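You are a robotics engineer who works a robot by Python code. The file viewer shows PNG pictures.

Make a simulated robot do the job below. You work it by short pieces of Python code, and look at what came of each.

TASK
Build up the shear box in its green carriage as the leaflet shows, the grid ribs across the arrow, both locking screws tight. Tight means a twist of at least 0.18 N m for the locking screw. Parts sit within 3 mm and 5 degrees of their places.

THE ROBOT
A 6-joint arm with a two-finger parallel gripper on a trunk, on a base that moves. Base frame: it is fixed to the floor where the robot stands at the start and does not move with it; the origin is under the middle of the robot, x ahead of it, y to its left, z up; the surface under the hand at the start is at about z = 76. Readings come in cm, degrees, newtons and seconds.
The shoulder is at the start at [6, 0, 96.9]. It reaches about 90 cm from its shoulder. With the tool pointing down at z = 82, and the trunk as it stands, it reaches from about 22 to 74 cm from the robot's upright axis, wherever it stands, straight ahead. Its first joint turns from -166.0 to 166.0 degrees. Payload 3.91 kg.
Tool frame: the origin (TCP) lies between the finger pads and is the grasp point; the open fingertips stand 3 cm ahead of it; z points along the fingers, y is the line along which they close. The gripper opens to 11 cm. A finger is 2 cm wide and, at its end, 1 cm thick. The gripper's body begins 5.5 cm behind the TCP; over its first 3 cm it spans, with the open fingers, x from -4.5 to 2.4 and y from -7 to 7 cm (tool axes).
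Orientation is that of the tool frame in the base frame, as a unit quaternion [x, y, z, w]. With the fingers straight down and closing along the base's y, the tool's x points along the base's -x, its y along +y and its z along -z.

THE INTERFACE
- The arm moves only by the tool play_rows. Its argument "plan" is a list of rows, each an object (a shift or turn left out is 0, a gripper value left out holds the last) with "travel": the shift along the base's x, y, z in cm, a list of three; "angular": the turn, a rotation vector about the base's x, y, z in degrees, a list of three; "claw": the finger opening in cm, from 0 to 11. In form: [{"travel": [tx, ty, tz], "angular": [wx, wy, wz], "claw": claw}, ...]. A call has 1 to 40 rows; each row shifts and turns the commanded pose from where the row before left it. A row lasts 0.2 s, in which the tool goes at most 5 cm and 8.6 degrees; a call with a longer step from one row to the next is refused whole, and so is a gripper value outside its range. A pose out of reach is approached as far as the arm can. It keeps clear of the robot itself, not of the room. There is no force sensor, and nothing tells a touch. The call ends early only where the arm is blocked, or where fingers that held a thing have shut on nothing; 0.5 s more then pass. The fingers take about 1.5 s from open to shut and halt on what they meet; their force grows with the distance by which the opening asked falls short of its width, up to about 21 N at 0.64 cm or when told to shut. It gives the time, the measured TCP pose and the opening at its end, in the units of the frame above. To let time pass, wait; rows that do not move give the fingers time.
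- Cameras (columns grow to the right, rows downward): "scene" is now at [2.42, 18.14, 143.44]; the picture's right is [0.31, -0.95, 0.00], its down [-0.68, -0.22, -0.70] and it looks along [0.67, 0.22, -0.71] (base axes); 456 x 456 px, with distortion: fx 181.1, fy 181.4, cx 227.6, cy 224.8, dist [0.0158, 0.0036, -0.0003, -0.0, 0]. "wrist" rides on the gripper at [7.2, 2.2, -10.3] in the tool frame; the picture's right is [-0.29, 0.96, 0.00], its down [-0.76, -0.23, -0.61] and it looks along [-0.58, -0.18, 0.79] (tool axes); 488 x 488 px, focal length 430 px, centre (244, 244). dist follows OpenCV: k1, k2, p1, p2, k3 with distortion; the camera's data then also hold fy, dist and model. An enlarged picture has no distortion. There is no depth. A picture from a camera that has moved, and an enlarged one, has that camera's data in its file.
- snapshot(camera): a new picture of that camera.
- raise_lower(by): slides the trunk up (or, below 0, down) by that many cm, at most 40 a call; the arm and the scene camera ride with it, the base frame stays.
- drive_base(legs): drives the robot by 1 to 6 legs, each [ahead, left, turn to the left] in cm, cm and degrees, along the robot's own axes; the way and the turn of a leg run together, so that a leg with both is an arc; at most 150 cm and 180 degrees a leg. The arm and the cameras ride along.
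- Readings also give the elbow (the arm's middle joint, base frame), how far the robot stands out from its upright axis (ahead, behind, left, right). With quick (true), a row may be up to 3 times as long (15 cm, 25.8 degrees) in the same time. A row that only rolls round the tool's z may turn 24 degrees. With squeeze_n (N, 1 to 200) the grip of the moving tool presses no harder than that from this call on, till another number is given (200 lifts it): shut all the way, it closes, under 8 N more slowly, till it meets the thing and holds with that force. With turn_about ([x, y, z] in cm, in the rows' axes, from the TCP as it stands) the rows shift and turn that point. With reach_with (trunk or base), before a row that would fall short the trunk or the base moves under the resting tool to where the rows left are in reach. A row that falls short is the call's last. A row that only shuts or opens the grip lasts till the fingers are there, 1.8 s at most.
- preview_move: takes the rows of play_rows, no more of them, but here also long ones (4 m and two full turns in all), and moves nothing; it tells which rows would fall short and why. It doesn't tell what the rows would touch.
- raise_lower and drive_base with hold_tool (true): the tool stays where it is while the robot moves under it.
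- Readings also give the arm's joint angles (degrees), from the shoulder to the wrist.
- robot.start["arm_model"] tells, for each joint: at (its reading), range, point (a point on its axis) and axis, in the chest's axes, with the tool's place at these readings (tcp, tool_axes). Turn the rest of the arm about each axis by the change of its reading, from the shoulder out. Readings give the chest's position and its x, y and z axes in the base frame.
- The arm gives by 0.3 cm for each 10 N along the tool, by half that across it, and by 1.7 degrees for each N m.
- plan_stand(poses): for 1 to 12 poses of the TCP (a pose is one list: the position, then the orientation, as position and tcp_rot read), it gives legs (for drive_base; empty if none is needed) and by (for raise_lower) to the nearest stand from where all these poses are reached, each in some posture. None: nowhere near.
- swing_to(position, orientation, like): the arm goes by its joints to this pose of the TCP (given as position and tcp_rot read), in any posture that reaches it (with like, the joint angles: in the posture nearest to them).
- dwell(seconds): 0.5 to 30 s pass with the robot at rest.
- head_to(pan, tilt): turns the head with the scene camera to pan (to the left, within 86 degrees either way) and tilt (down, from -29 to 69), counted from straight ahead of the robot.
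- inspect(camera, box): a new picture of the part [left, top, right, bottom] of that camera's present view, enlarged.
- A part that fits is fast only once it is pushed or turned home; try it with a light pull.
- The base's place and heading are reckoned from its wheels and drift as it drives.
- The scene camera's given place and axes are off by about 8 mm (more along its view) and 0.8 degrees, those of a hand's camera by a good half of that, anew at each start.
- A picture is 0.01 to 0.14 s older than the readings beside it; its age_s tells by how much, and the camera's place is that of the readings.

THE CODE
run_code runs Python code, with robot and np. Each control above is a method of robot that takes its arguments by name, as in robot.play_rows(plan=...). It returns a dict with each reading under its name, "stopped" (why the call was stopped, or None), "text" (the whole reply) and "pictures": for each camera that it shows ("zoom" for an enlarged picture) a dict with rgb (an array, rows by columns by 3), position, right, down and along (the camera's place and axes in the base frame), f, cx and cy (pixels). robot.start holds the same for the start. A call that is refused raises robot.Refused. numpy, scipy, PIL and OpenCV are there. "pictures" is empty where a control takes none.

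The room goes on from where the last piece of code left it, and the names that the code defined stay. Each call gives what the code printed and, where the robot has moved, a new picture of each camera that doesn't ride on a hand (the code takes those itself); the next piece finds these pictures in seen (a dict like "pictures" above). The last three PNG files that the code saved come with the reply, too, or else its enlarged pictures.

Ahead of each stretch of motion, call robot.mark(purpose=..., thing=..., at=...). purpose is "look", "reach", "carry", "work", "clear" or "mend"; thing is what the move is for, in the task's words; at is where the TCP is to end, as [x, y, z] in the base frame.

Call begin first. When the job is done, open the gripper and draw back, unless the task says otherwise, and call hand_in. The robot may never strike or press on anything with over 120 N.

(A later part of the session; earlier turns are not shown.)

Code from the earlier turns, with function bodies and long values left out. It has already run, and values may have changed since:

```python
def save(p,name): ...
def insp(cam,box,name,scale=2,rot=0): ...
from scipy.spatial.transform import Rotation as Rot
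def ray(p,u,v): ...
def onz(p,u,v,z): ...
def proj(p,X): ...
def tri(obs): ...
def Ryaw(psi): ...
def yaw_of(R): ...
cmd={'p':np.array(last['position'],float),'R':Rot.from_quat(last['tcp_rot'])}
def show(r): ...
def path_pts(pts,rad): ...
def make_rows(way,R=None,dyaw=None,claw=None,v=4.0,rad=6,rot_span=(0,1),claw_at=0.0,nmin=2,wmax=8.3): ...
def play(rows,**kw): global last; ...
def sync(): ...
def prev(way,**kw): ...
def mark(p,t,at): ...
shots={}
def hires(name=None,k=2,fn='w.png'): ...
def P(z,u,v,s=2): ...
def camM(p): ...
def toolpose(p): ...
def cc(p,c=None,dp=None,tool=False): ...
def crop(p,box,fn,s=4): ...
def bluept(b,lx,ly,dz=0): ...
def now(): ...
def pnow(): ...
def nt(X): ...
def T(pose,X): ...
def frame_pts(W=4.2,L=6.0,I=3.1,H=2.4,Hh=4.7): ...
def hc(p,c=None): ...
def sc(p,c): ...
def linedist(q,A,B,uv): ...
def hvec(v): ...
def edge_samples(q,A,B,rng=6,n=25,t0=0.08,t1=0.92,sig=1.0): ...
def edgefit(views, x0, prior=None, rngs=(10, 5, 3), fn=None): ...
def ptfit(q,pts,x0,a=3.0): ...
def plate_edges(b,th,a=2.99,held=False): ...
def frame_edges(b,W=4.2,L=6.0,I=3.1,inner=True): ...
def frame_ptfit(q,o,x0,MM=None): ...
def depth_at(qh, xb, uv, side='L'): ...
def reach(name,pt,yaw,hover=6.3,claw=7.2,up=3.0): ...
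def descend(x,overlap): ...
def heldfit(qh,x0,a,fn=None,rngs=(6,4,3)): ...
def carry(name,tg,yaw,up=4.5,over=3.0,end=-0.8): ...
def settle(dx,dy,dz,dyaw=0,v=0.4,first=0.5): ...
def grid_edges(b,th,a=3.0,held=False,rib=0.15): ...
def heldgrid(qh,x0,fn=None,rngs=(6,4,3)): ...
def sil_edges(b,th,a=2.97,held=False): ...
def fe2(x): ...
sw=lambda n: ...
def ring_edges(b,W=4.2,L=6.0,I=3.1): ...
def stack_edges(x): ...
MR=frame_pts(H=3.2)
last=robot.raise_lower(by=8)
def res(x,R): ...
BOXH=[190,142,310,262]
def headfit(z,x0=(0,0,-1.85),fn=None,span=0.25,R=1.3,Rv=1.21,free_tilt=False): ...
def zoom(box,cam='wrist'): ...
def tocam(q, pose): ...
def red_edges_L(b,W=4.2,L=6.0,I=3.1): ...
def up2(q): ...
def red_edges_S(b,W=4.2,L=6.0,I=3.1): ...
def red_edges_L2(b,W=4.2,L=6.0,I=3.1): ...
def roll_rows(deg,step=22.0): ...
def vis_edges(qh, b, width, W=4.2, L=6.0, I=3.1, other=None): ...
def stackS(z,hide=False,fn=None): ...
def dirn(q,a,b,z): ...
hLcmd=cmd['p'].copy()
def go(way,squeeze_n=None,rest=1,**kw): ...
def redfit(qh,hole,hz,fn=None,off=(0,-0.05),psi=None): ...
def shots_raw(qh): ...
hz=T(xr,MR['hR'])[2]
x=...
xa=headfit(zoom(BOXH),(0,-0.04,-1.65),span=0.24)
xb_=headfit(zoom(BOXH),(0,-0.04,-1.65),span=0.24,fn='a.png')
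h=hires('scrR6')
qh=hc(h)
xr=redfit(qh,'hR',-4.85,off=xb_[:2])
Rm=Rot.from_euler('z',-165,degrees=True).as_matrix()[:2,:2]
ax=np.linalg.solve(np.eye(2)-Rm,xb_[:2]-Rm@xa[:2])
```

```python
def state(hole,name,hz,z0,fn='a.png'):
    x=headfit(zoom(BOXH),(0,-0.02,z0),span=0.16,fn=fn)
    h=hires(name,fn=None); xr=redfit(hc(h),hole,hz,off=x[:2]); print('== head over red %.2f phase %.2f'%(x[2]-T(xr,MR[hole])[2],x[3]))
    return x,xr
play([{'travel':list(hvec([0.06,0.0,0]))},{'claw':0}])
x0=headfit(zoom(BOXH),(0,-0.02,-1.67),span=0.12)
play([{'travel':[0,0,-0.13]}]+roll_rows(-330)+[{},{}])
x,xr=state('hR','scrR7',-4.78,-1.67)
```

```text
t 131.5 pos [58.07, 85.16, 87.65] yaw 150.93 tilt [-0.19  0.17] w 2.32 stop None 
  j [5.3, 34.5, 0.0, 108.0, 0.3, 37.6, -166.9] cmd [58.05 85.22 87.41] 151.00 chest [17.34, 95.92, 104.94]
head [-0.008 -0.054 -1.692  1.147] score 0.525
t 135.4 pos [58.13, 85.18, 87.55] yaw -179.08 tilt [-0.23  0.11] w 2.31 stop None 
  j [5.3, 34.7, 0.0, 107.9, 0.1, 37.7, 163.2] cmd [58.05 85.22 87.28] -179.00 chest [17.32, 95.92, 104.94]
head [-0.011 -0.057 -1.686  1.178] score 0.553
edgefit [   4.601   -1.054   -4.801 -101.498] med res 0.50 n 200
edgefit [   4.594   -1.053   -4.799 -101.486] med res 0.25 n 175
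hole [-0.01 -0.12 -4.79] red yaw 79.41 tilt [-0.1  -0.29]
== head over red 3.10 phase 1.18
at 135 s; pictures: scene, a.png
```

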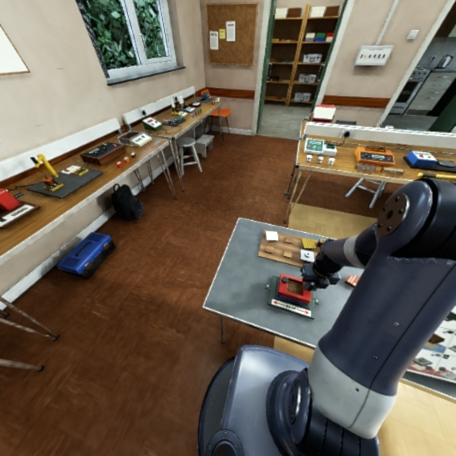

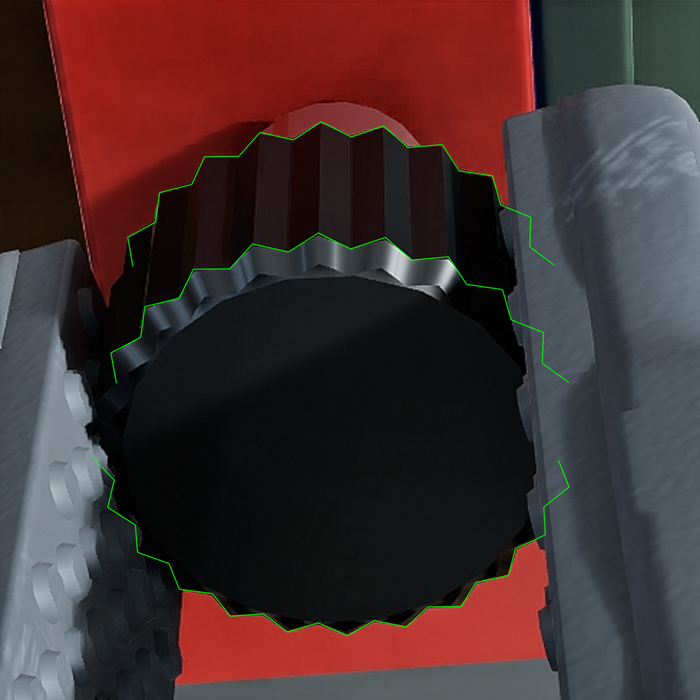

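```python
def rewind(deg,z0):
    play([{'claw':3.8}]+roll_rows(deg)+[{},{}])
    x=headfit(zoom(BOXH),(0,-0.02,z0),span=0.2)
    d=np.array([x[0]-0.01,x[1]+0.03,0])
    play(([{'travel':list(hvec(d*0.7))}] if np.abs(d).max()>0.08 else [])+[{'claw':0}])
    return headfit(zoom(BOXH),(0,-0.03,z0),span=0.12)
def turn_until(hole,x0,parts,name,dz=-0.1):
    tot=0
    for i,a in enumerate(parts):
        play(([{'travel':[0,0,dz]}] if i==0 and dz else [])+roll_rows(-a)+[{},{}]); tot+=a
        x=headfit(zoom(BOXH),x0[:3],span=0.12,fn='a.png'); slip=(x[3]-x0[3]+7.5)%15-7.5
        print('turned',tot,'slip mod 15: %.2f'%slip)
        if abs(slip)>0.7 or last['stopped']: break
    return tot,x
x0=rewind(330,-1.65)
tot,x=turn_until('hR',x0,[220,110],'scrR8')
x,xr=state('hR','scrR8',-4.68,-1.67)
```

```text
t 139.6 pos [58.15, 85.14, 87.55] yaw 150.82 tilt [-0.08  0.14] w 3.79 stop None 
  j [5.4, 34.6, 0.0, 108.1, 0.3, 37.3, -167.0] cmd [58.05 85.22 87.28] 151.00 chest [17.34, 95.92, 104.94]
head [ 0.038 -0.015 -1.683  1.081] score 0.557
t 140.4 pos [58.29, 85.1, 87.56] yaw 150.82 tilt [-0.08  0.14] w 2.31 stop None 
  j [5.4, 34.7, 0.0, 107.9, 0.3, 37.4, -166.9] cmd [58.05 85.22 87.28] 151.00 chest [17.34, 95.92, 104.94]
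head [-0.01   0.026 -1.638  1.224] score 0.542
t 143.7 pos [58.15, 85.08, 87.49] yaw -69.22 tilt [-0.07 -0.09] w 2.31 stop None 
  j [5.2, 34.8, 0.0, 108.0, -0.1, 37.3, 53.6] cmd [58.05 85.22 87.18] -69.00 chest [17.35, 95.92, 104.94]
head [-0.01   0.029 -1.645  1.253] score 0.554
turned 220 slip mod 15: 0.03
t 145.4 pos [58.16, 85.05, 87.46] yaw -179.20 tilt [-0.    0.23] w 2.31 stop None 
  j [5.3, 34.7, 0.0, 108.2, 0.3, 37.0, 163.1] cmd [58.05 85.22 87.18] -179.00 chest [17.37, 95.9, 104.94]
head [-0.012  0.025 -1.638  1.285] score 0.570
turned 330 slip mod 15: 0.06
head [-0.012  0.025 -1.638  1.277] score 0.566
edgefit [   4.598   -0.959   -4.677 -101.409] med res 0.49 n 200
edgefit [   4.59    -0.96    -4.673 -101.407] med res 0.24 n 175
hole [-0.02 -0.03 -4.65] red yaw 79.35 tilt [-0.25  0.19]
== head over red 3.01 phase 1.28
at 145 s; pictures: scene, a.png
```

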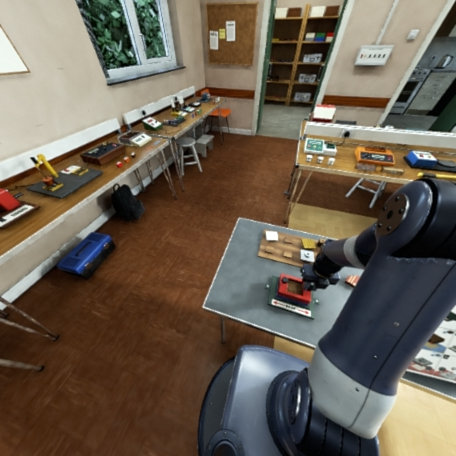

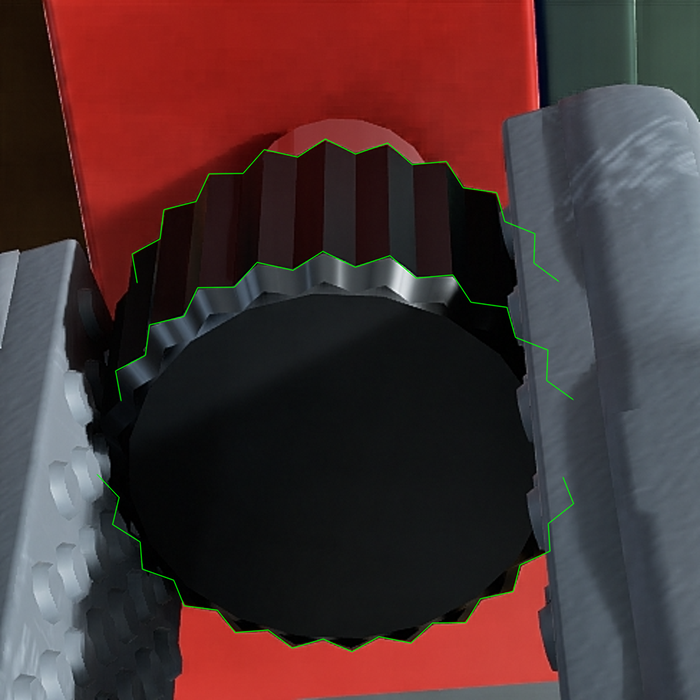

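```python
x0=rewind(330,-1.65)
tot,x=turn_until('hR',x0,[97,82,82,69],'scrR9',dz=-0.07)
x,xr=state('hR','scrR9',-4.6,-1.65)
save(shots['scrR9'],'w.png')
```

```text
t 149.6 pos [58.16, 85.02, 87.43] yaw 150.82 tilt [-0.16  0.28] w 3.83 stop None 
  j [5.5, 34.8, 0.0, 108.1, 0.5, 37.2, -167.2] cmd [58.05 85.22 87.18] 151.00 chest [17.34, 95.92, 104.94]
head [ 0.035 -0.06  -1.604  1.216] score 0.545
t 150.4 pos [58.16, 85.11, 87.49] yaw 150.82 tilt [-0.16  0.28] w 2.33 stop None 
  j [5.4, 34.8, 0.0, 108.0, 0.4, 37.3, -167.1] cmd [58.05 85.22 87.18] 151.00 chest [17.35, 95.93, 104.94]
head [-0.01  -0.014 -1.673  1.366] score 0.510
t 152.3 pos [58.15, 85.12, 87.46] yaw 54.16 tilt [0.31 0.16] w 2.33 stop None 
  j [5.4, 34.7, 0.0, 108.3, 0.2, 36.7, -70.2] cmd [58.05 85.22 87.11] 54.00 chest [17.34, 95.92, 104.94]
head [-0.015 -0.029 -1.644  1.26 ] score 0.469
turned 97 slip mod 15: -0.11
t 153.8 pos [58.16, 85.13, 87.44] yaw -28.24 tilt [ 0.08 -0.14] w 2.33 stop None 
  j [5.1, 34.8, 0.0, 108.2, -0.4, 36.8, 12.8] cmd [58.05 85.22 87.11] -28.00 chest [17.35, 95.92, 104.94]
head [-0.008 -0.011 -1.682  1.277] score 0.559
turned 179 slip mod 15: -0.09
t 155.3 pos [58.24, 85.07, 87.4] yaw -110.46 tilt [-0.28 -0.2 ] w 2.33 stop None 
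  j [5.1, 34.9, 0.0, 108.0, -0.4, 37.3, 95.2] cmd [58.05 85.22 87.11] -110.00 chest [17.34, 95.89, 104.94]
head [-0.008 -0.002 -1.695  1.229] score 0.511
turned 261 slip mod 15: -0.14
t 156.9 pos [58.24, 85.07, 87.38] yaw -179.20 tilt [-0.12  0.11] w 2.33 stop None 
  j [5.3, 35.0, 0.0, 107.9, 0.1, 37.4, 163.3] cmd [58.05 85.22 87.11] -179.00 chest [17.35, 95.89, 104.94]
head [-0.011 -0.009 -1.682  1.418] score 0.557
turned 330 slip mod 15: 0.05
head [-0.011 -0.008 -1.682  1.418] score 0.554
edgefit [   4.597   -1.02    -4.61  -101.564] med res 0.51 n 200
edgefit [   4.59    -1.02    -4.607 -101.558] med res 0.26 n 177
hole [-0.01 -0.08 -4.59] red yaw 79.19 tilt [-0.15 -0.19]
== head over red 2.91 phase 1.42
at 157 s; pictures: scene, a.png, w.png
```

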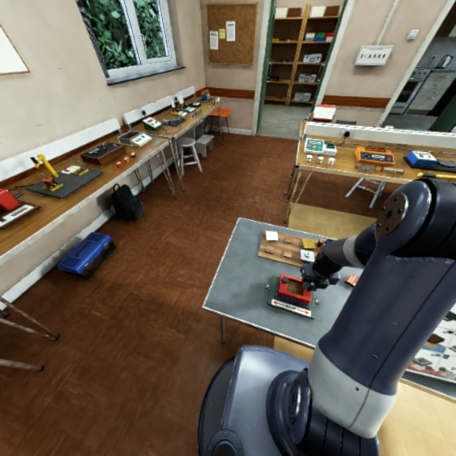

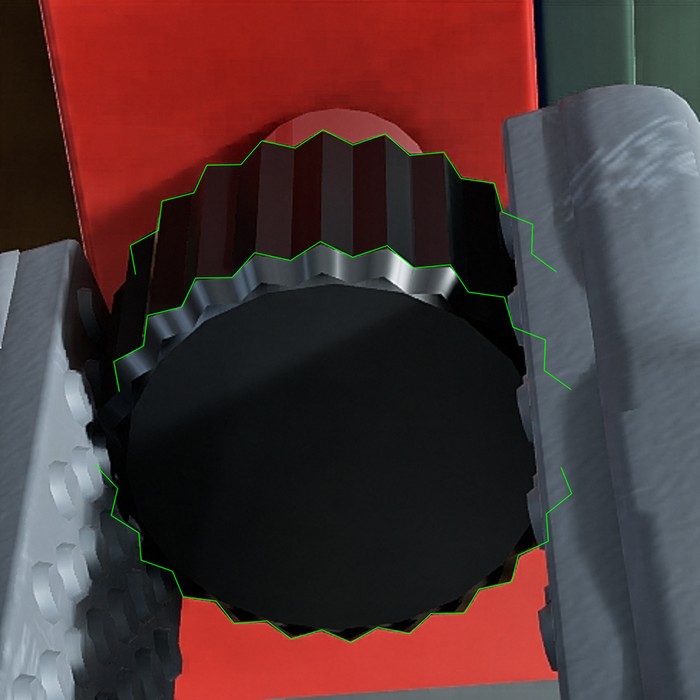

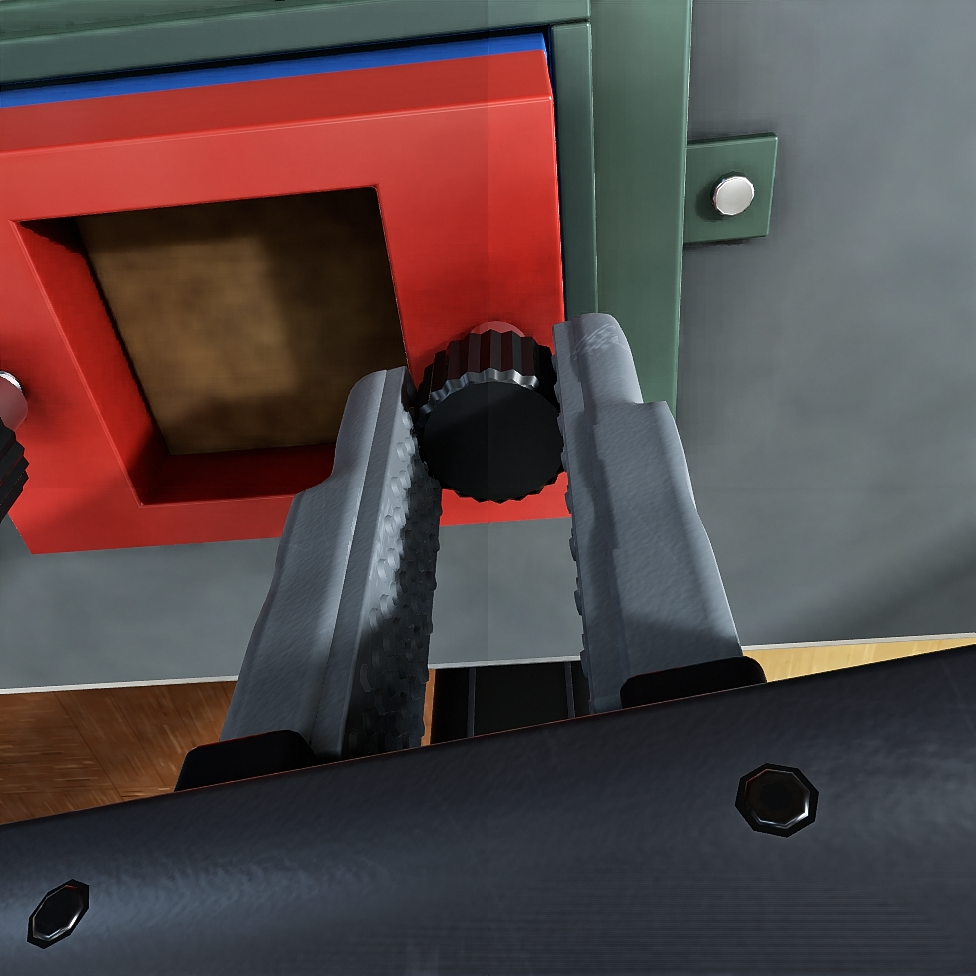

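```python
x0=rewind(330,-1.65)
tot,x=turn_until('hR',x0,[112,67,67,84],'scrR10',dz=-0.04)
x,xr=state('hR','scrR10',-4.55,-1.65)
save(shots['scrR10'],'w.png')
```

```text
t 161.3 pos [58.07, 85.11, 87.33] yaw 151.04 tilt [0.14 0.55] w 3.8 stop None 
  j [5.5, 34.7, 0.0, 108.4, 0.8, 36.8, -167.8] cmd [58.05 85.22 87.11] 151.00 chest [17.34, 95.92, 104.94]
head [-0.013 -0.151 -1.66   0.666] score 0.535
t 162.0 pos [58.17, 85.04, 87.28] yaw 150.93 tilt [0.14 0.55] w 2.3 stop None 
  j [5.6, 34.9, 0.0, 108.2, 0.8, 36.8, -167.8] cmd [58.11 85.16 87.11] 151.00 chest [17.34, 95.93, 104.94]
head [-0.009 -0.041 -1.624  0.804] score 0.512
t 164.2 pos [58.2, 85.08, 87.25] yaw 38.68 tilt [ 0.3 -0.5] w 2.29 stop None 
  j [5.1, 34.8, 0.0, 108.4, -0.4, 36.3, -54.1] cmd [58.11 85.16 87.07] 39.00 chest [17.35, 95.92, 104.94]
head [-0.012 -0.048 -1.61   0.727] score 0.497
turned 112 slip mod 15: -0.08
t 165.6 pos [58.19, 85.07, 87.24] yaw -28.02 tilt [-0.19 -0.31] w 2.29 stop None 
  j [5.1, 35.0, 0.0, 108.1, -0.6, 36.9, 12.9] cmd [58.11 85.16 87.07] -28.00 chest [17.33, 95.92, 104.94]
head [-0.01   0.006 -1.622  2.674] score 0.529
turned 179 slip mod 15: 1.87
head [-0.01   0.006 -1.622  2.662] score 0.542
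edgefit [ -4.58   -1.34   -4.595 107.183] med res 0.25 n 165
edgefit [ -4.589  -1.331  -4.613 107.393] med res 0.14 n 138
hole [-0.1   0.07 -4.65] red yaw 79.27 tilt [ 0.41 -0.22]
== head over red 3.02 phase 2.66
at 166 s; pictures: scene, a.png, w.png
```

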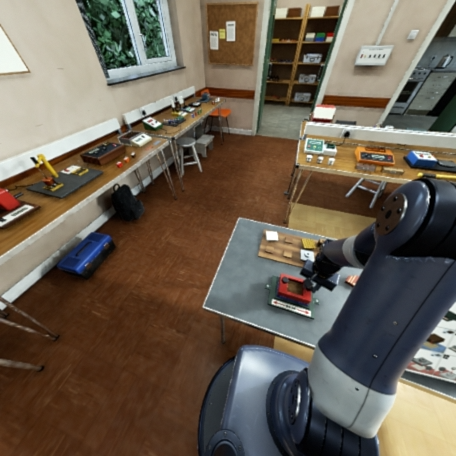

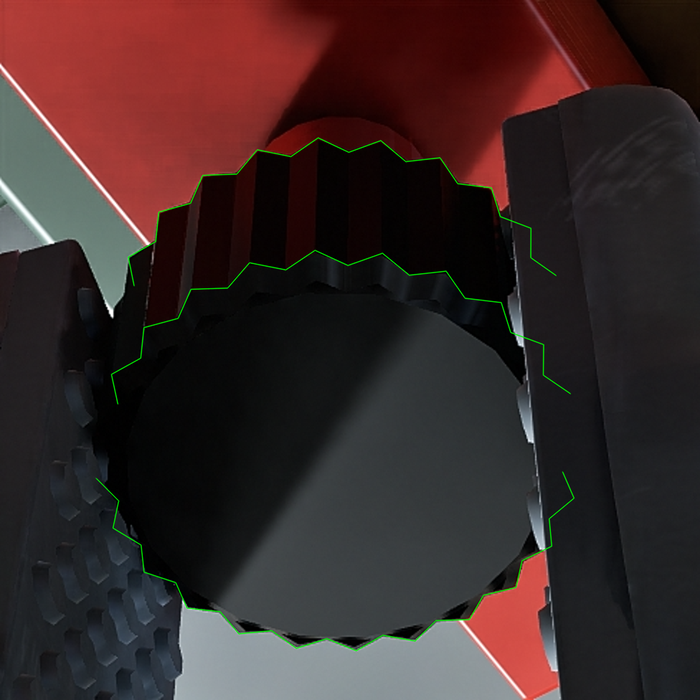

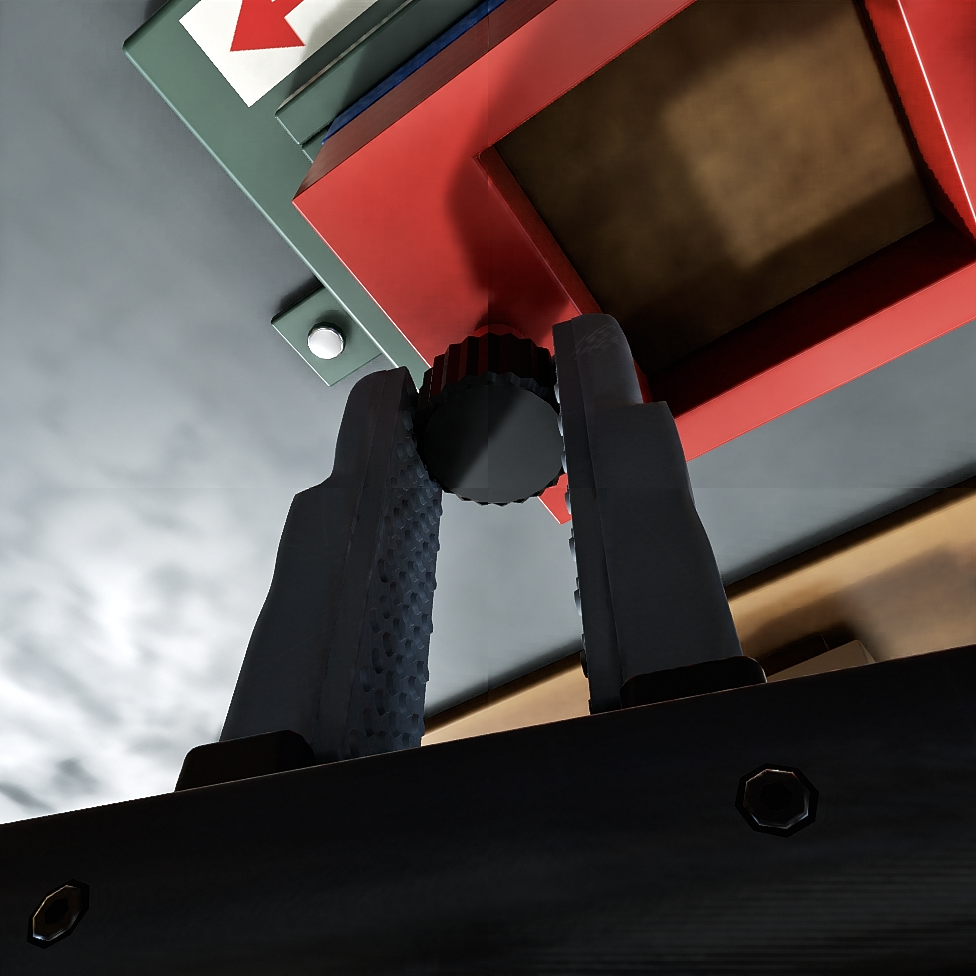

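```python
xa=x
play(roll_rows(-25,step=10)+[{},{}])
x=headfit(zoom(BOXH),xa[:3],span=0.12,fn='a.png'); print('slip mod 15',(x[3]-xa[3])%15,'(10 if the screw stood still)')
pnow()
```

```text
t 166.9 pos [58.21, 85.07, 87.24] yaw -52.62 tilt [-0.41 -0.05] w 2.29 stop None 
  j [5.2, 35.1, 0.0, 107.8, -0.2, 37.4, 37.2] cmd [58.11 85.16 87.07] -53.00 chest [17.32, 95.92, 104.94]
head [-0.009  0.01  -1.629 11.662] score 0.560
slip mod 15 8.999264856882178 (10 if the screw stood still)
cam-tcp [58.17 85.17 87.18] yaw -52.75 tilt [-0.44 -0.08] minus cmd [0.06 0.01 0.11]
at 167 s; pictures: scene, a.png
```

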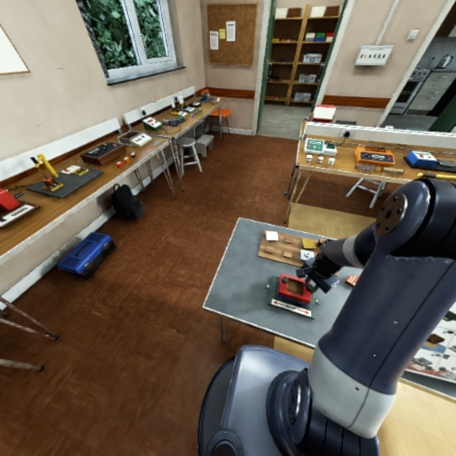

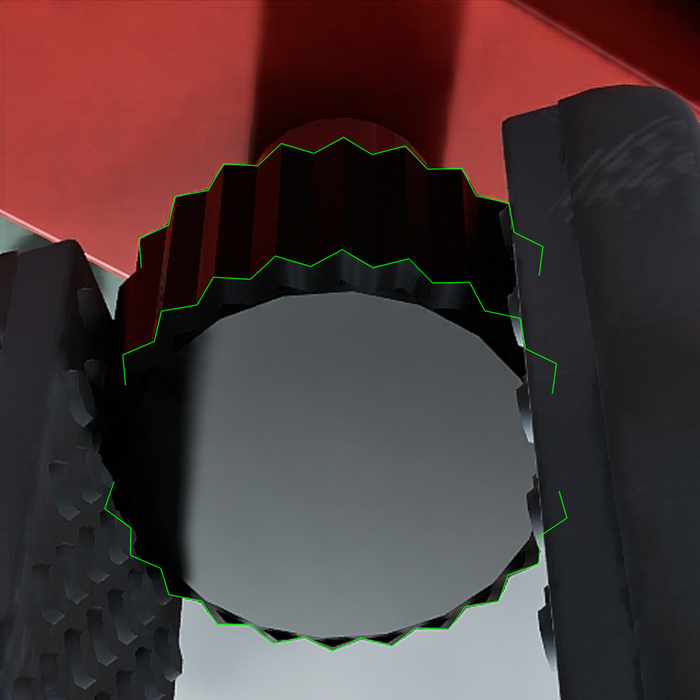

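```python
xa=x
play(roll_rows(-10,step=6)+[{},{}])
x=headfit(zoom(BOXH),xa[:3],span=0.12,fn='a.png'); print('slip mod 15',(x[3]-xa[3])%15,'(10 if the screw stood still)')
pnow()
hA=hires('scrR11')
```

```text
t 168.0 pos [58.2, 85.09, 87.26] yaw -62.93 tilt [-0.34 -0.33] w 2.27 stop None 
  j [5.1, 35.1, 0.0, 108.0, -0.5, 37.2, 47.9] cmd [58.11 85.16 87.07] -63.00 chest [17.34, 95.92, 104.95]
head [-0.007  0.029 -1.652  6.894] score 0.508
slip mod 15 10.232279396545136 (10 if the screw stood still)
cam-tcp [58.13 85.24 87.28] yaw -63.13 tilt [-0.24 -0.25] minus cmd [0.02 0.07 0.21]
at 168 s; pictures: scene, a.png, w.png
```

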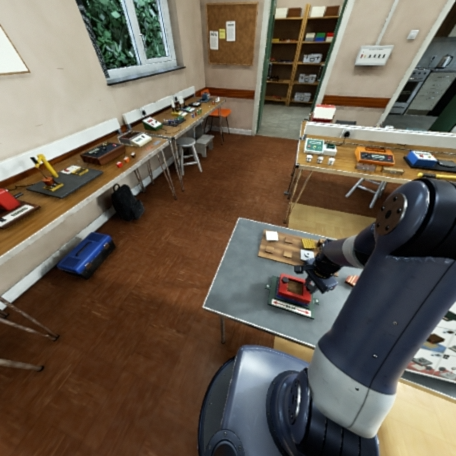

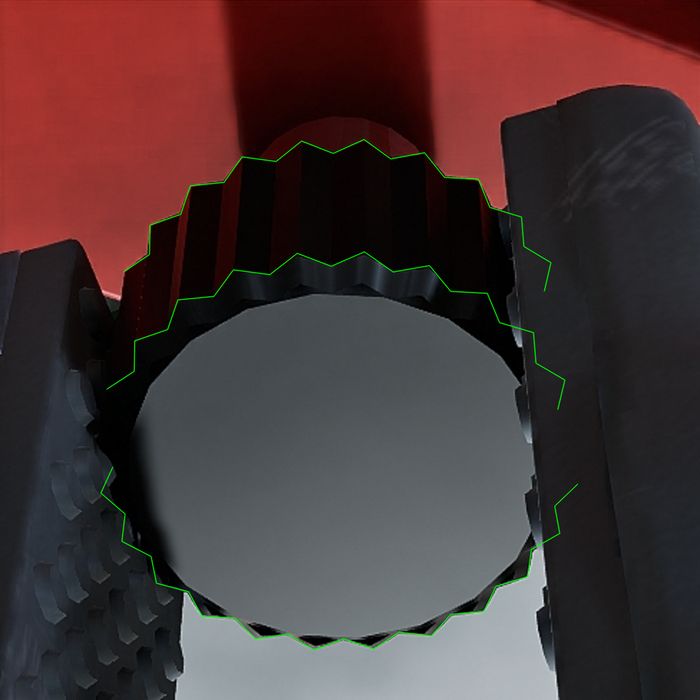

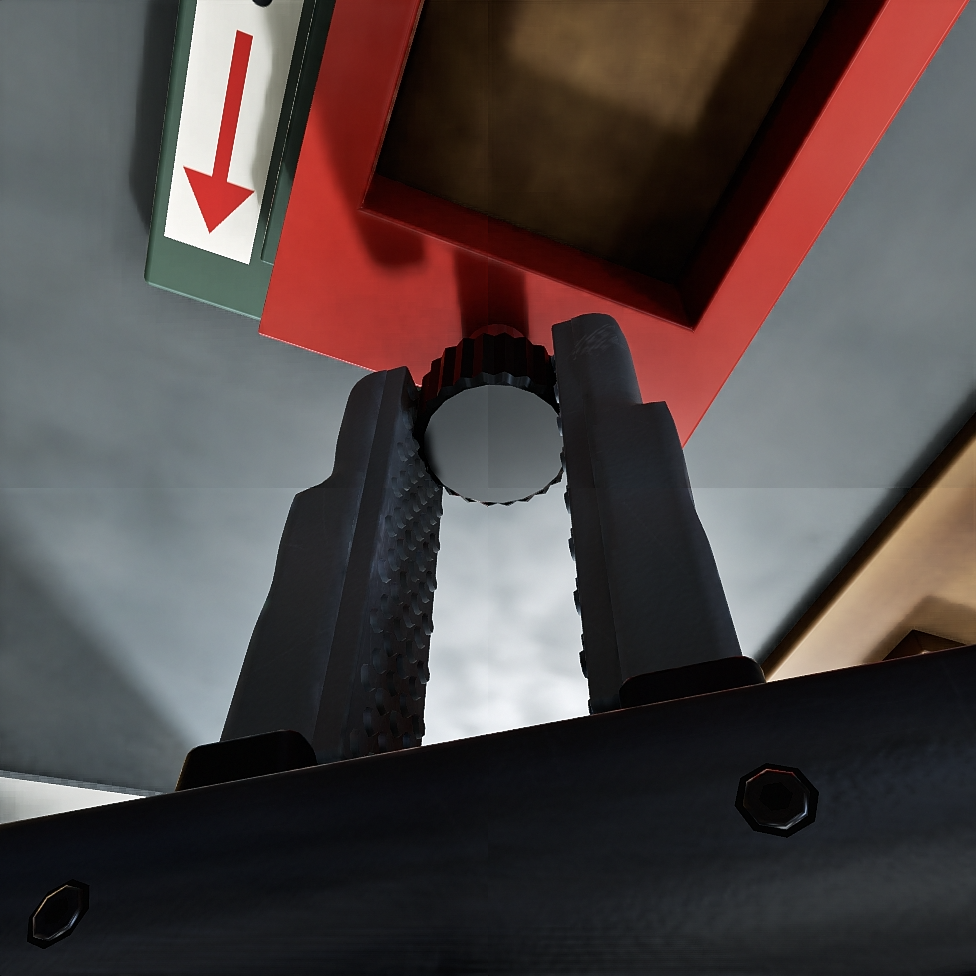

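```python
xrA=redfit(hc(hA),'hR',-4.6,off=(0,0.03))
mark('clear','second locking screw',cmd['p']+[0,0,3])
play([{'claw':3.8},{},{}])
hB=hires('scrR12',fn=None); xrB=redfit(hc(hB),'hR',-4.6,off=(0,0.03)); print('spring back',xrB[3]-xrA[3])
x=headfit(zoom(BOXH),(0,0,-1.62),span=0.16)
p=cmd['p'].copy(); tg=np.array([hLcmd[0]+0.02,hLcmd[1]-0.02,87.28])
mark('reach','first locking screw',tg)
go([p+[0,0,3.4],[tg[0],tg[1],p[2]+3.4],tg],R=Ryaw(164),dyaw=227,rad=[1.2,1.2],rest=2)
x=headfit(zoom(BOXH),(0,-0.02,-1.65),span=0.28,fn='a.png')
```

```text
edgefit [ -3.004  -3.628  -4.684 141.962] med res 0.36 n 147
edgefit [ -3.002  -3.624  -4.687 141.942] med res 0.26 n 149
hole [-0.1   0.08 -4.71] red yaw 78.81 tilt [ 0.29 -0.19]
t 169.1 pos [58.21, 85.18, 87.24] yaw -62.93 tilt [-0.34 -0.33] w 3.79 stop None 
  j [5.0, 35.0, 0.0, 107.9, -0.6, 37.2, 48.0] cmd [58.11 85.16 87.07] -63.00 chest [17.34, 95.92, 104.94]
edgefit [ -2.993  -3.691  -4.487 141.752] med res 0.80 n 116
edgefit [ -2.994  -3.675  -4.51  141.716] med res 0.79 n 140
hole [-0.08  0.01 -4.54] red yaw 78.58 tilt [ 0.31 -0.23]
spring back -0.2260868894805128
head [-0.031  0.055 -1.611  6.912] score 0.657
t 175.8 pos [59.82, 94.38, 87.5] yaw 164.02 tilt [0.03 0.23] w 3.79 stop None 
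  j [-9.5, 34.9, 0.0, 107.5, 0.3, 37.5, -165.2] cmd [59.77 94.48 87.28] 164.00 chest [17.34, 95.95, 104.94]
head [-0.06  -0.228 -1.528  1.465] score 0.628
at 176 s; pictures: scene, a.png
```

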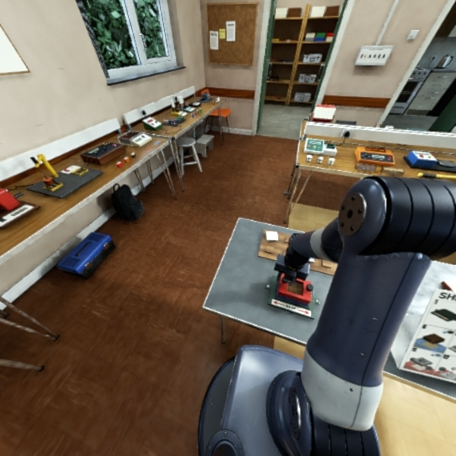

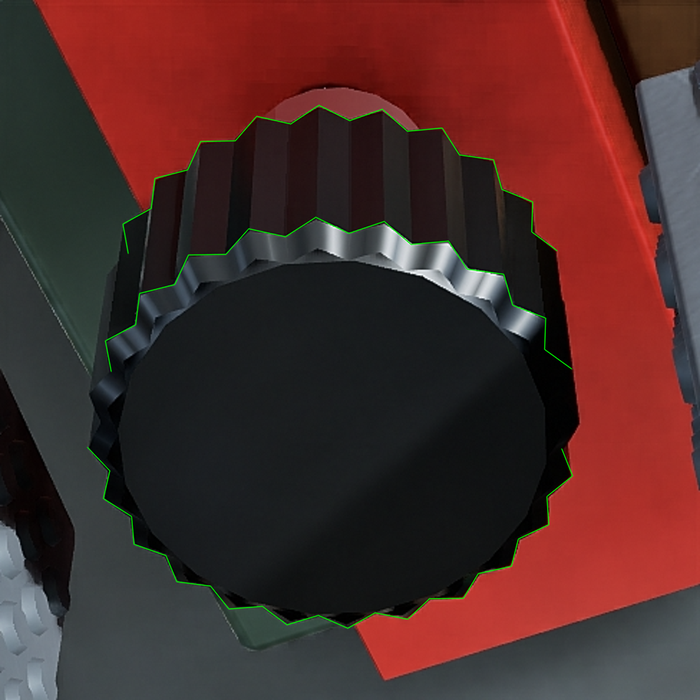

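```python
mark('work','first locking screw',cmd['p'])
play([{'travel':list(hvec([-0.06,-0.17,0.08]))},{'claw':0}])
x0=headfit(zoom(BOXH),(0,-0.03,-1.62),span=0.16)
for k in range(3):
    tot,x=turn_until('hL',x0,[330],'scrL%d'%(7+k),dz=-0.11 if k==0 else -0.09)
    x,xr=state('hL','scrL%d'%(7+k),x[2]-3.15+0.09*k,x[2])
    if abs((x[3]-x0[3]+7.5)%15-7.5)>0.7 or last['stopped']: break
    x0=rewind(330 if k<2 else 270,-1.62)
```

```text
t 177.0 pos [59.85, 94.32, 87.49] yaw 163.90 tilt [-0.1   0.13] w 2.32 stop None 
  j [-9.3, 35.0, 0.0, 107.2, 0.4, 37.9, -165.4] cmd [59.92 94.38 87.36] 164.00 chest [17.34, 95.96, 104.94]
head [-0.01  -0.116 -1.624  1.601] score 0.548
t 181.0 pos [59.92, 94.22, 87.45] yaw -166.33 tilt [-0.37  0.19] w 2.32 stop None 
  j [-9.3, 35.2, 0.0, 107.0, 0.2, 38.1, 164.9] cmd [59.92 94.38 87.25] -166.00 chest [17.33, 95.95, 104.94]
head [-0.007 -0.113 -1.624  1.809] score 0.507
turned 330 slip mod 15: 0.21
head [-0.007 -0.113 -1.625  1.805] score 0.506
edgefit [  -4.246    1.813   -4.751 -114.88 ] med res 0.78 n 200
edgefit [  -4.234    1.814   -4.762 -114.879] med res 0.63 n 174
hole [ 0.03 -0.16 -4.76] red yaw 78.84 tilt [-0.01 -0.34]
== head over red 3.14 phase 1.81
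t 185.2 pos [59.95, 94.31, 87.52] yaw 164.02 tilt [0. 0.] w 3.8 stop None 
  j [-9.3, 35.0, 0.0, 107.2, 0.3, 37.8, -165.4] cmd [59.92 94.38 87.25] 164.00 chest [17.34, 95.95, 104.94]
head [ 0.017 -0.034 -1.677  1.577] score 0.648
t 186.0 pos [59.92, 94.35, 87.48] yaw 163.90 tilt [0. 0.] w 2.31 stop None 
  j [-9.4, 35.1, 0.0, 107.2, 0.3, 37.7, -165.2] cmd [59.92 94.38 87.25] 164.00 chest [17.34, 95.95, 104.94]
head [-0.011 -0.094 -1.643  1.695] score 0.542
t 189.9 pos [60.01, 94.23, 87.41] yaw -166.11 tilt [-0.24  0.09] w 2.31 stop None 
  j [-9.4, 35.3, 0.0, 107.1, 0.1, 37.9, 164.9] cmd [59.92 94.38 87.16] -166.00 chest [17.32, 95.94, 104.94]
head [-0.008 -0.089 -1.649  1.79 ] score 0.491
turned 330 slip mod 15: 0.09
head [-0.008 -0.089 -1.65   1.807] score 0.497
edgefit [  -4.24     1.841   -4.707 -114.861] med res 0.97 n 200
edgefit [  -4.229    1.841   -4.714 -114.861] med res 0.67 n 175
hole [ 0.04 -0.13 -4.71] red yaw 79.09 tilt [ 0.   -0.26]
== head over red 3.06 phase 1.81
t 194.1 pos [60.01, 94.16, 87.43] yaw 163.79 tilt [-0.19  0.26] w 3.81 stop None 
  j [-9.2, 35.3, 0.0, 107.1, 0.3, 37.6, -165.3] cmd [59.92 94.38 87.16] 164.00 chest [17.34, 95.95, 104.94]
head [ 0.061 -0.004 -1.618  1.693] score 0.633
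t 194.9 pos [60.11, 94.21, 87.5] yaw 163.79 tilt [-0.19  0.26] w 2.3 stop None 
  j [-9.3, 35.3, 0.0, 107.0, 0.2, 37.9, -165.2] cmd [59.92 94.38 87.16] 164.00 chest [17.34, 95.95, 104.94]
head [-0.01   0.056 -1.675  1.903] score 0.546
t 198.8 pos [59.94, 94.26, 87.3] yaw -166.22 tilt [-0.24  0.09] w 2.3 stop None 
  j [-9.4, 35.4, 0.0, 107.0, 0.2, 37.6, 165.0] cmd [59.92 94.38 87.07] -166.00 chest [17.35, 95.94, 104.94]
head [-0.007  0.055 -1.678  1.85 ] score 0.518
turned 330 slip mod 15: -0.05
head [-0.007  0.056 -1.679  1.858] score 0.514
edgefit [  -4.247    1.991   -4.619 -114.923] med res 0.74 n 200
edgefit [  -4.236    1.991   -4.627 -114.914] med res 0.69 n 175
hole [ 0.03  0.01 -4.63] red yaw 78.86 tilt [ 0.02 -0.06]
== head over red 2.95 phase 1.86
t 202.6 pos [59.93, 94.3, 87.4] yaw 103.81 tilt [ 0.09 -0.07] w 3.83 stop None 
  j [-9.4, 35.2, 0.0, 107.4, 0.2, 37.2, -105.2] cmd [59.92 94.38 87.07] 104.00 chest [17.34, 95.95, 104.94]
head [ 0.016 -0.04  -1.673  1.68 ] score 0.578
t 203.4 pos [59.98, 94.24, 87.4] yaw 103.81 tilt [0. 0.] w 2.3 stop None 
  j [-9.3, 35.3, 0.0, 107.2, 0.1, 37.3, -105.2] cmd [59.92 94.38 87.07] 104.00 chest [17.36, 95.94, 104.94]
head [-0.009  0.036 -1.635  1.753] score 0.497
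at 203 s; pictures: scene, a.png
```

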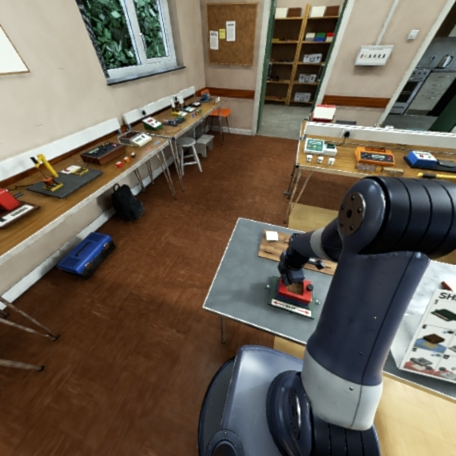

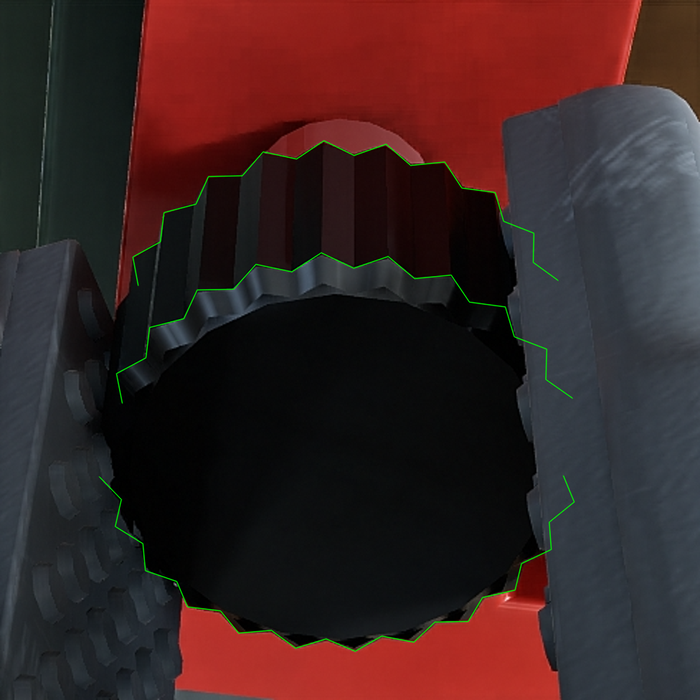

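```python
tot,x=turn_until('hL',x0,[170,35,35],'scrL10',dz=-0.04)
xa=x
play(roll_rows(-13,step=7)+[{},{}])
x=headfit(zoom(BOXH),xa[:3],span=0.12,fn='a.png'); print('slip mod 15',(x[3]-xa[3])%15,'(13 if the screw stood still)')
pnow()
hA=hires('scrL11')
```

```text
t 205.9 pos [59.99, 94.28, 87.37] yaw -65.66 tilt [0. 0.] w 2.27 stop None 
  j [-9.3, 35.5, 0.0, 107.1, 0.2, 37.5, 64.3] cmd [59.92 94.38 87.03] -66.00 chest [17.35, 95.96, 104.94]
head [-0.011  0.01  -1.651  7.189] score 0.456
turned 170 slip mod 15: 5.44
t 207.0 pos [59.99, 94.29, 87.38] yaw -78.88 tilt [-0.02  0.16] w 2.3 stop None 
  j [-9.4, 35.4, 0.0, 107.2, 0.2, 37.4, 77.6] cmd [59.92 94.38 87.03] -79.00 chest [17.35, 95.94, 104.94]
head [-0.005  0.031 -1.673  4.699] score 0.447
slip mod 15 12.509825732696331 (13 if the screw stood still)
cam-tcp [59.92 94.27 87.26] yaw -79.01 tilt [-0.01  0.14] minus cmd [-0.   -0.11  0.23]
at 207 s; pictures: scene, a.png, w.png
```

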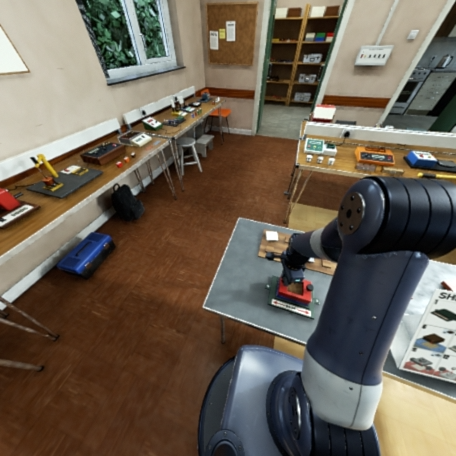

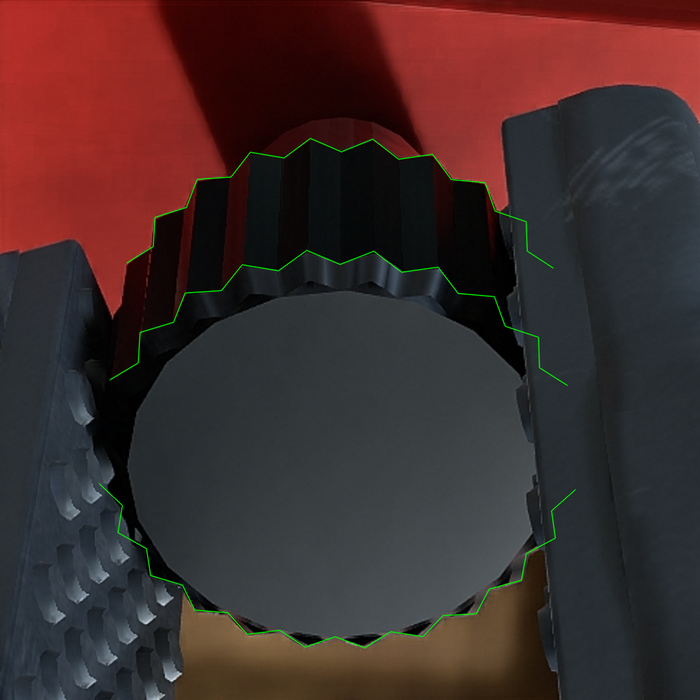

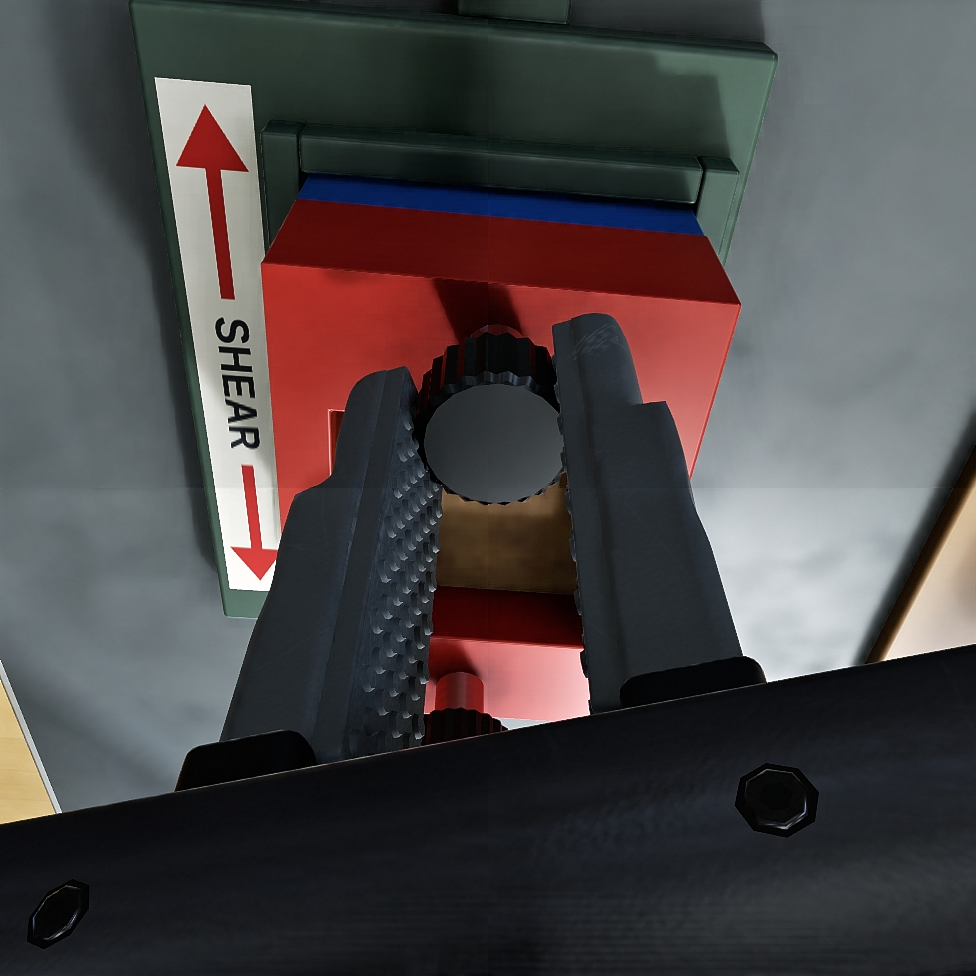

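```python
mark('clear','first locking screw',cmd['p']+[0,0,3])
play([{'claw':4.2}])
redcmd=np.array([59.0,89.79,82.42])
def reach2(name,pt,yaw,hover=6.3,claw=7.2,ztop=90.6,end=2.6):
    p=cmd['p'].copy(); tg=np.array(pt[:3])+[-0.08,0.08,hover-0.2]
    mark('reach',name,np.array(pt[:3])+[0,0,end])
    go([[p[0],p[1],ztop],[tg[0],tg[1],tg[2]+4.0],tg],R=Ryaw(yaw),claw=claw,claw_at=0.15,rad=[1.5,3.0],rot_span=(0.12,0.95),rest=2)
reach2('upper grid plate',[86.27,78.22,78.15],-85.34)
h=hires('grid20'); qh=hc(h)
x=edgefit([(qh,lambda x:grid_edges(np.r_[x[:4],0,0],0.6))],[0,0,-6.3,0],rngs=(12,5,3),fn='w.png')
zS9=insp('scene',[255,245,331,321],'a.png')
```

```text
t 207.9 pos [59.98, 94.24, 87.29] yaw -78.88 tilt [-0.02  0.16] w 4.18 stop None 
  j [-9.3, 35.4, 0.0, 107.3, 0.2, 37.3, 77.6] cmd [59.92 94.38 87.03] -79.00 chest [17.34, 95.95, 104.94]
t 211.6 pos [86.32, 78.18, 84.51] yaw -85.22 tilt [-0.57  0.06] w 7.22 stop None 
  j [4.4, 73.6, 0.0, 33.8, -0.1, 73.0, 70.4] cmd [86.19 78.3  84.25] -85.34 chest [17.6, 95.93, 104.96]
edgefit [-0.085  0.036 -6.373  0.148] med res 0.01 n 323
at 212 s; pictures: scene, w.png, a.png
```

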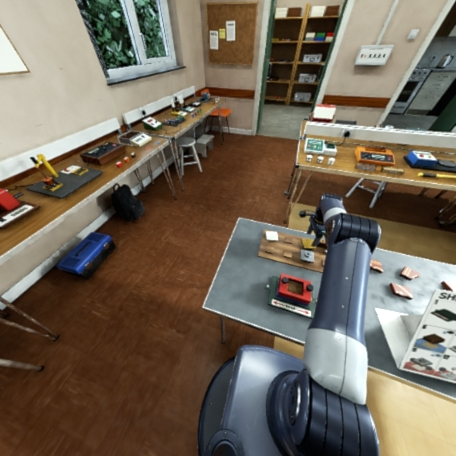

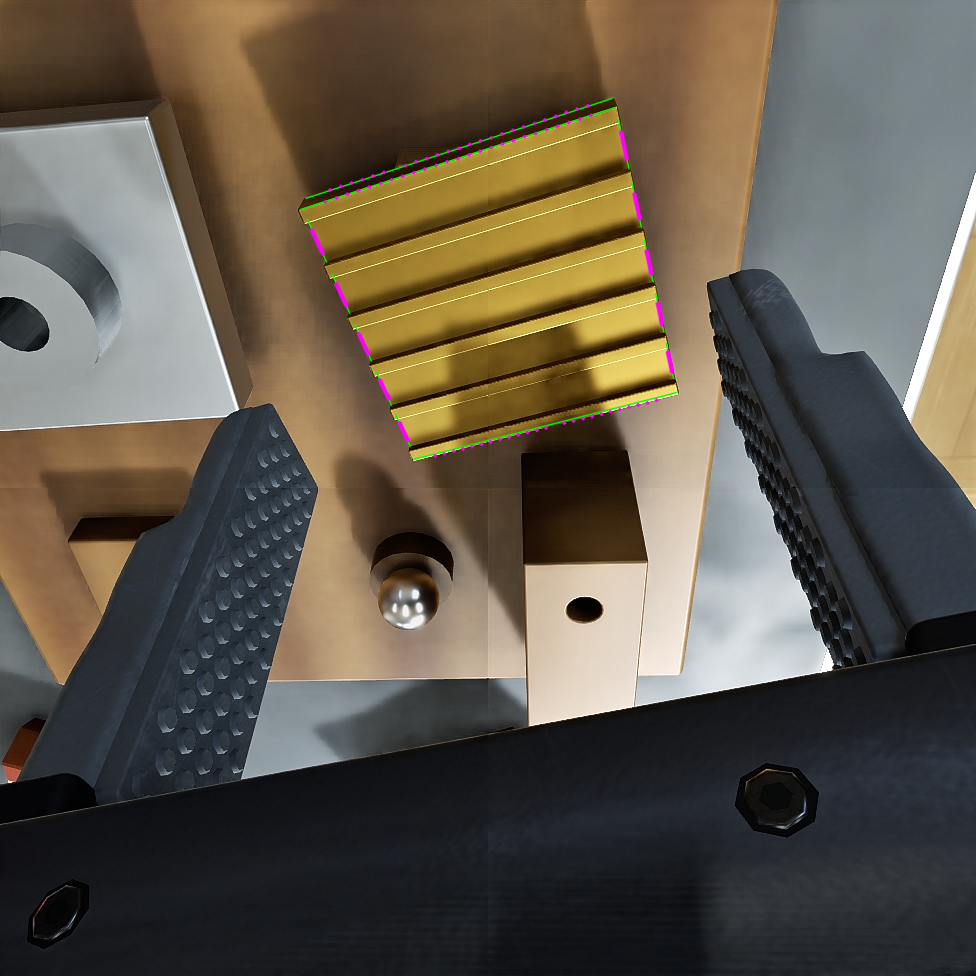

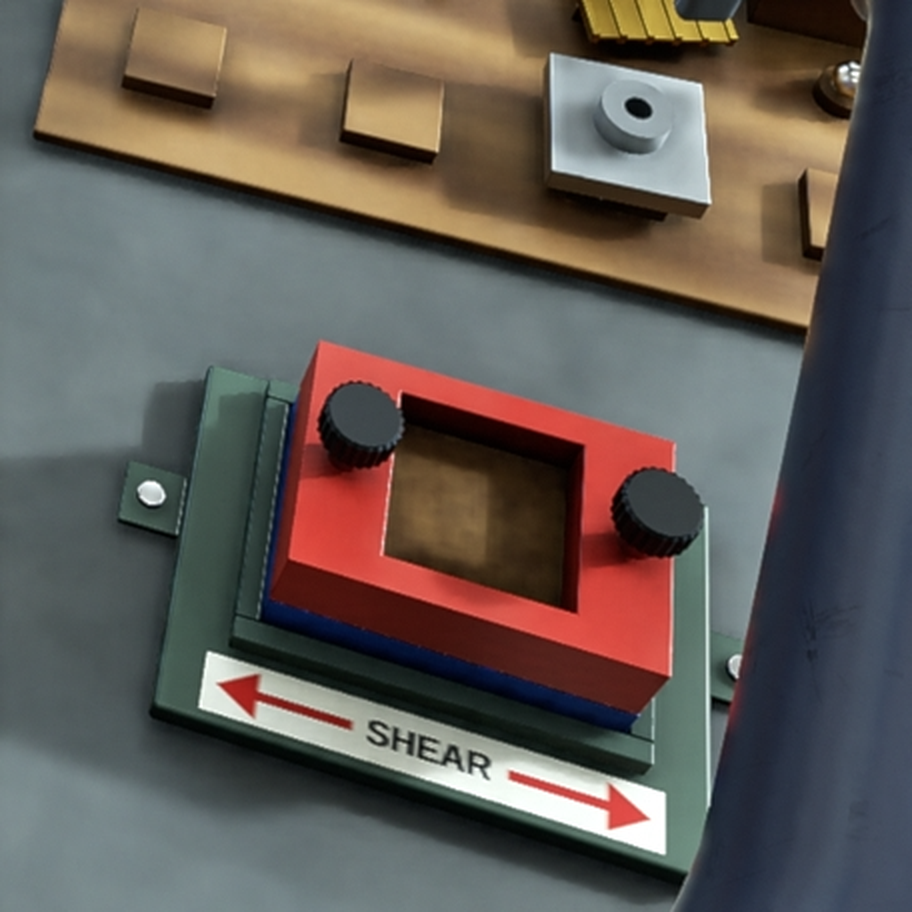

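```python
descend(x,0.42)
h=hires('grid21',fn=None); qh=hc(h)
x=edgefit([(qh,lambda x:grid_edges(np.r_[x[:4],0,0],0.6))],[0,0,-2.6,0],rngs=(10,5,3),fn='a.png')
if abs(x[2]+2.6)<0.1 and np.abs(x[:2]).max()<0.2:
    play([{'claw':0},{}],squeeze_n=12)
    h=hires('grid22',fn=None); qh=hc(h)
    xh=heldgrid(qh,[0,x[1],x[2],0,0,0,0.6],rngs=(10,5,3))
    if 5.6<last['width']<6.1:
        off=Rot.from_euler('z',-100.9-90,degrees=True).apply([xh[0],xh[1],0])
        p=cmd['p'].copy(); tg=redcmd-off+[0,0,3.9]
        mark('carry','upper grid plate',tg-[0,0,0.7])
        go([p+[0,0,7],[tg[0],tg[1],91.5],tg],R=Ryaw(-100.9),rad=[3.0,2.0],v=3.2,rot_span=(0.15,0.8),rest=2)
        h=hires('grid23'); qh=hc(h)
        xr=redfit(qh,None,-3.9,off=xh[:2],fn='w.png')
```

```text
t 212.8 pos [86.23, 78.13, 80.63] yaw -85.22 tilt [-0.57  0.06] w 7.22 stop None 
  j [4.4, 77.4, 0.0, 33.1, -0.1, 70.0, 70.3] cmd [86.28 78.27 80.46] -85.19 chest [17.61, 95.92, 104.96]
edgefit [-0.087 -0.021 -2.447  0.163] med res 0.07 n 315
at 213 s; pictures: scene, a.png
```

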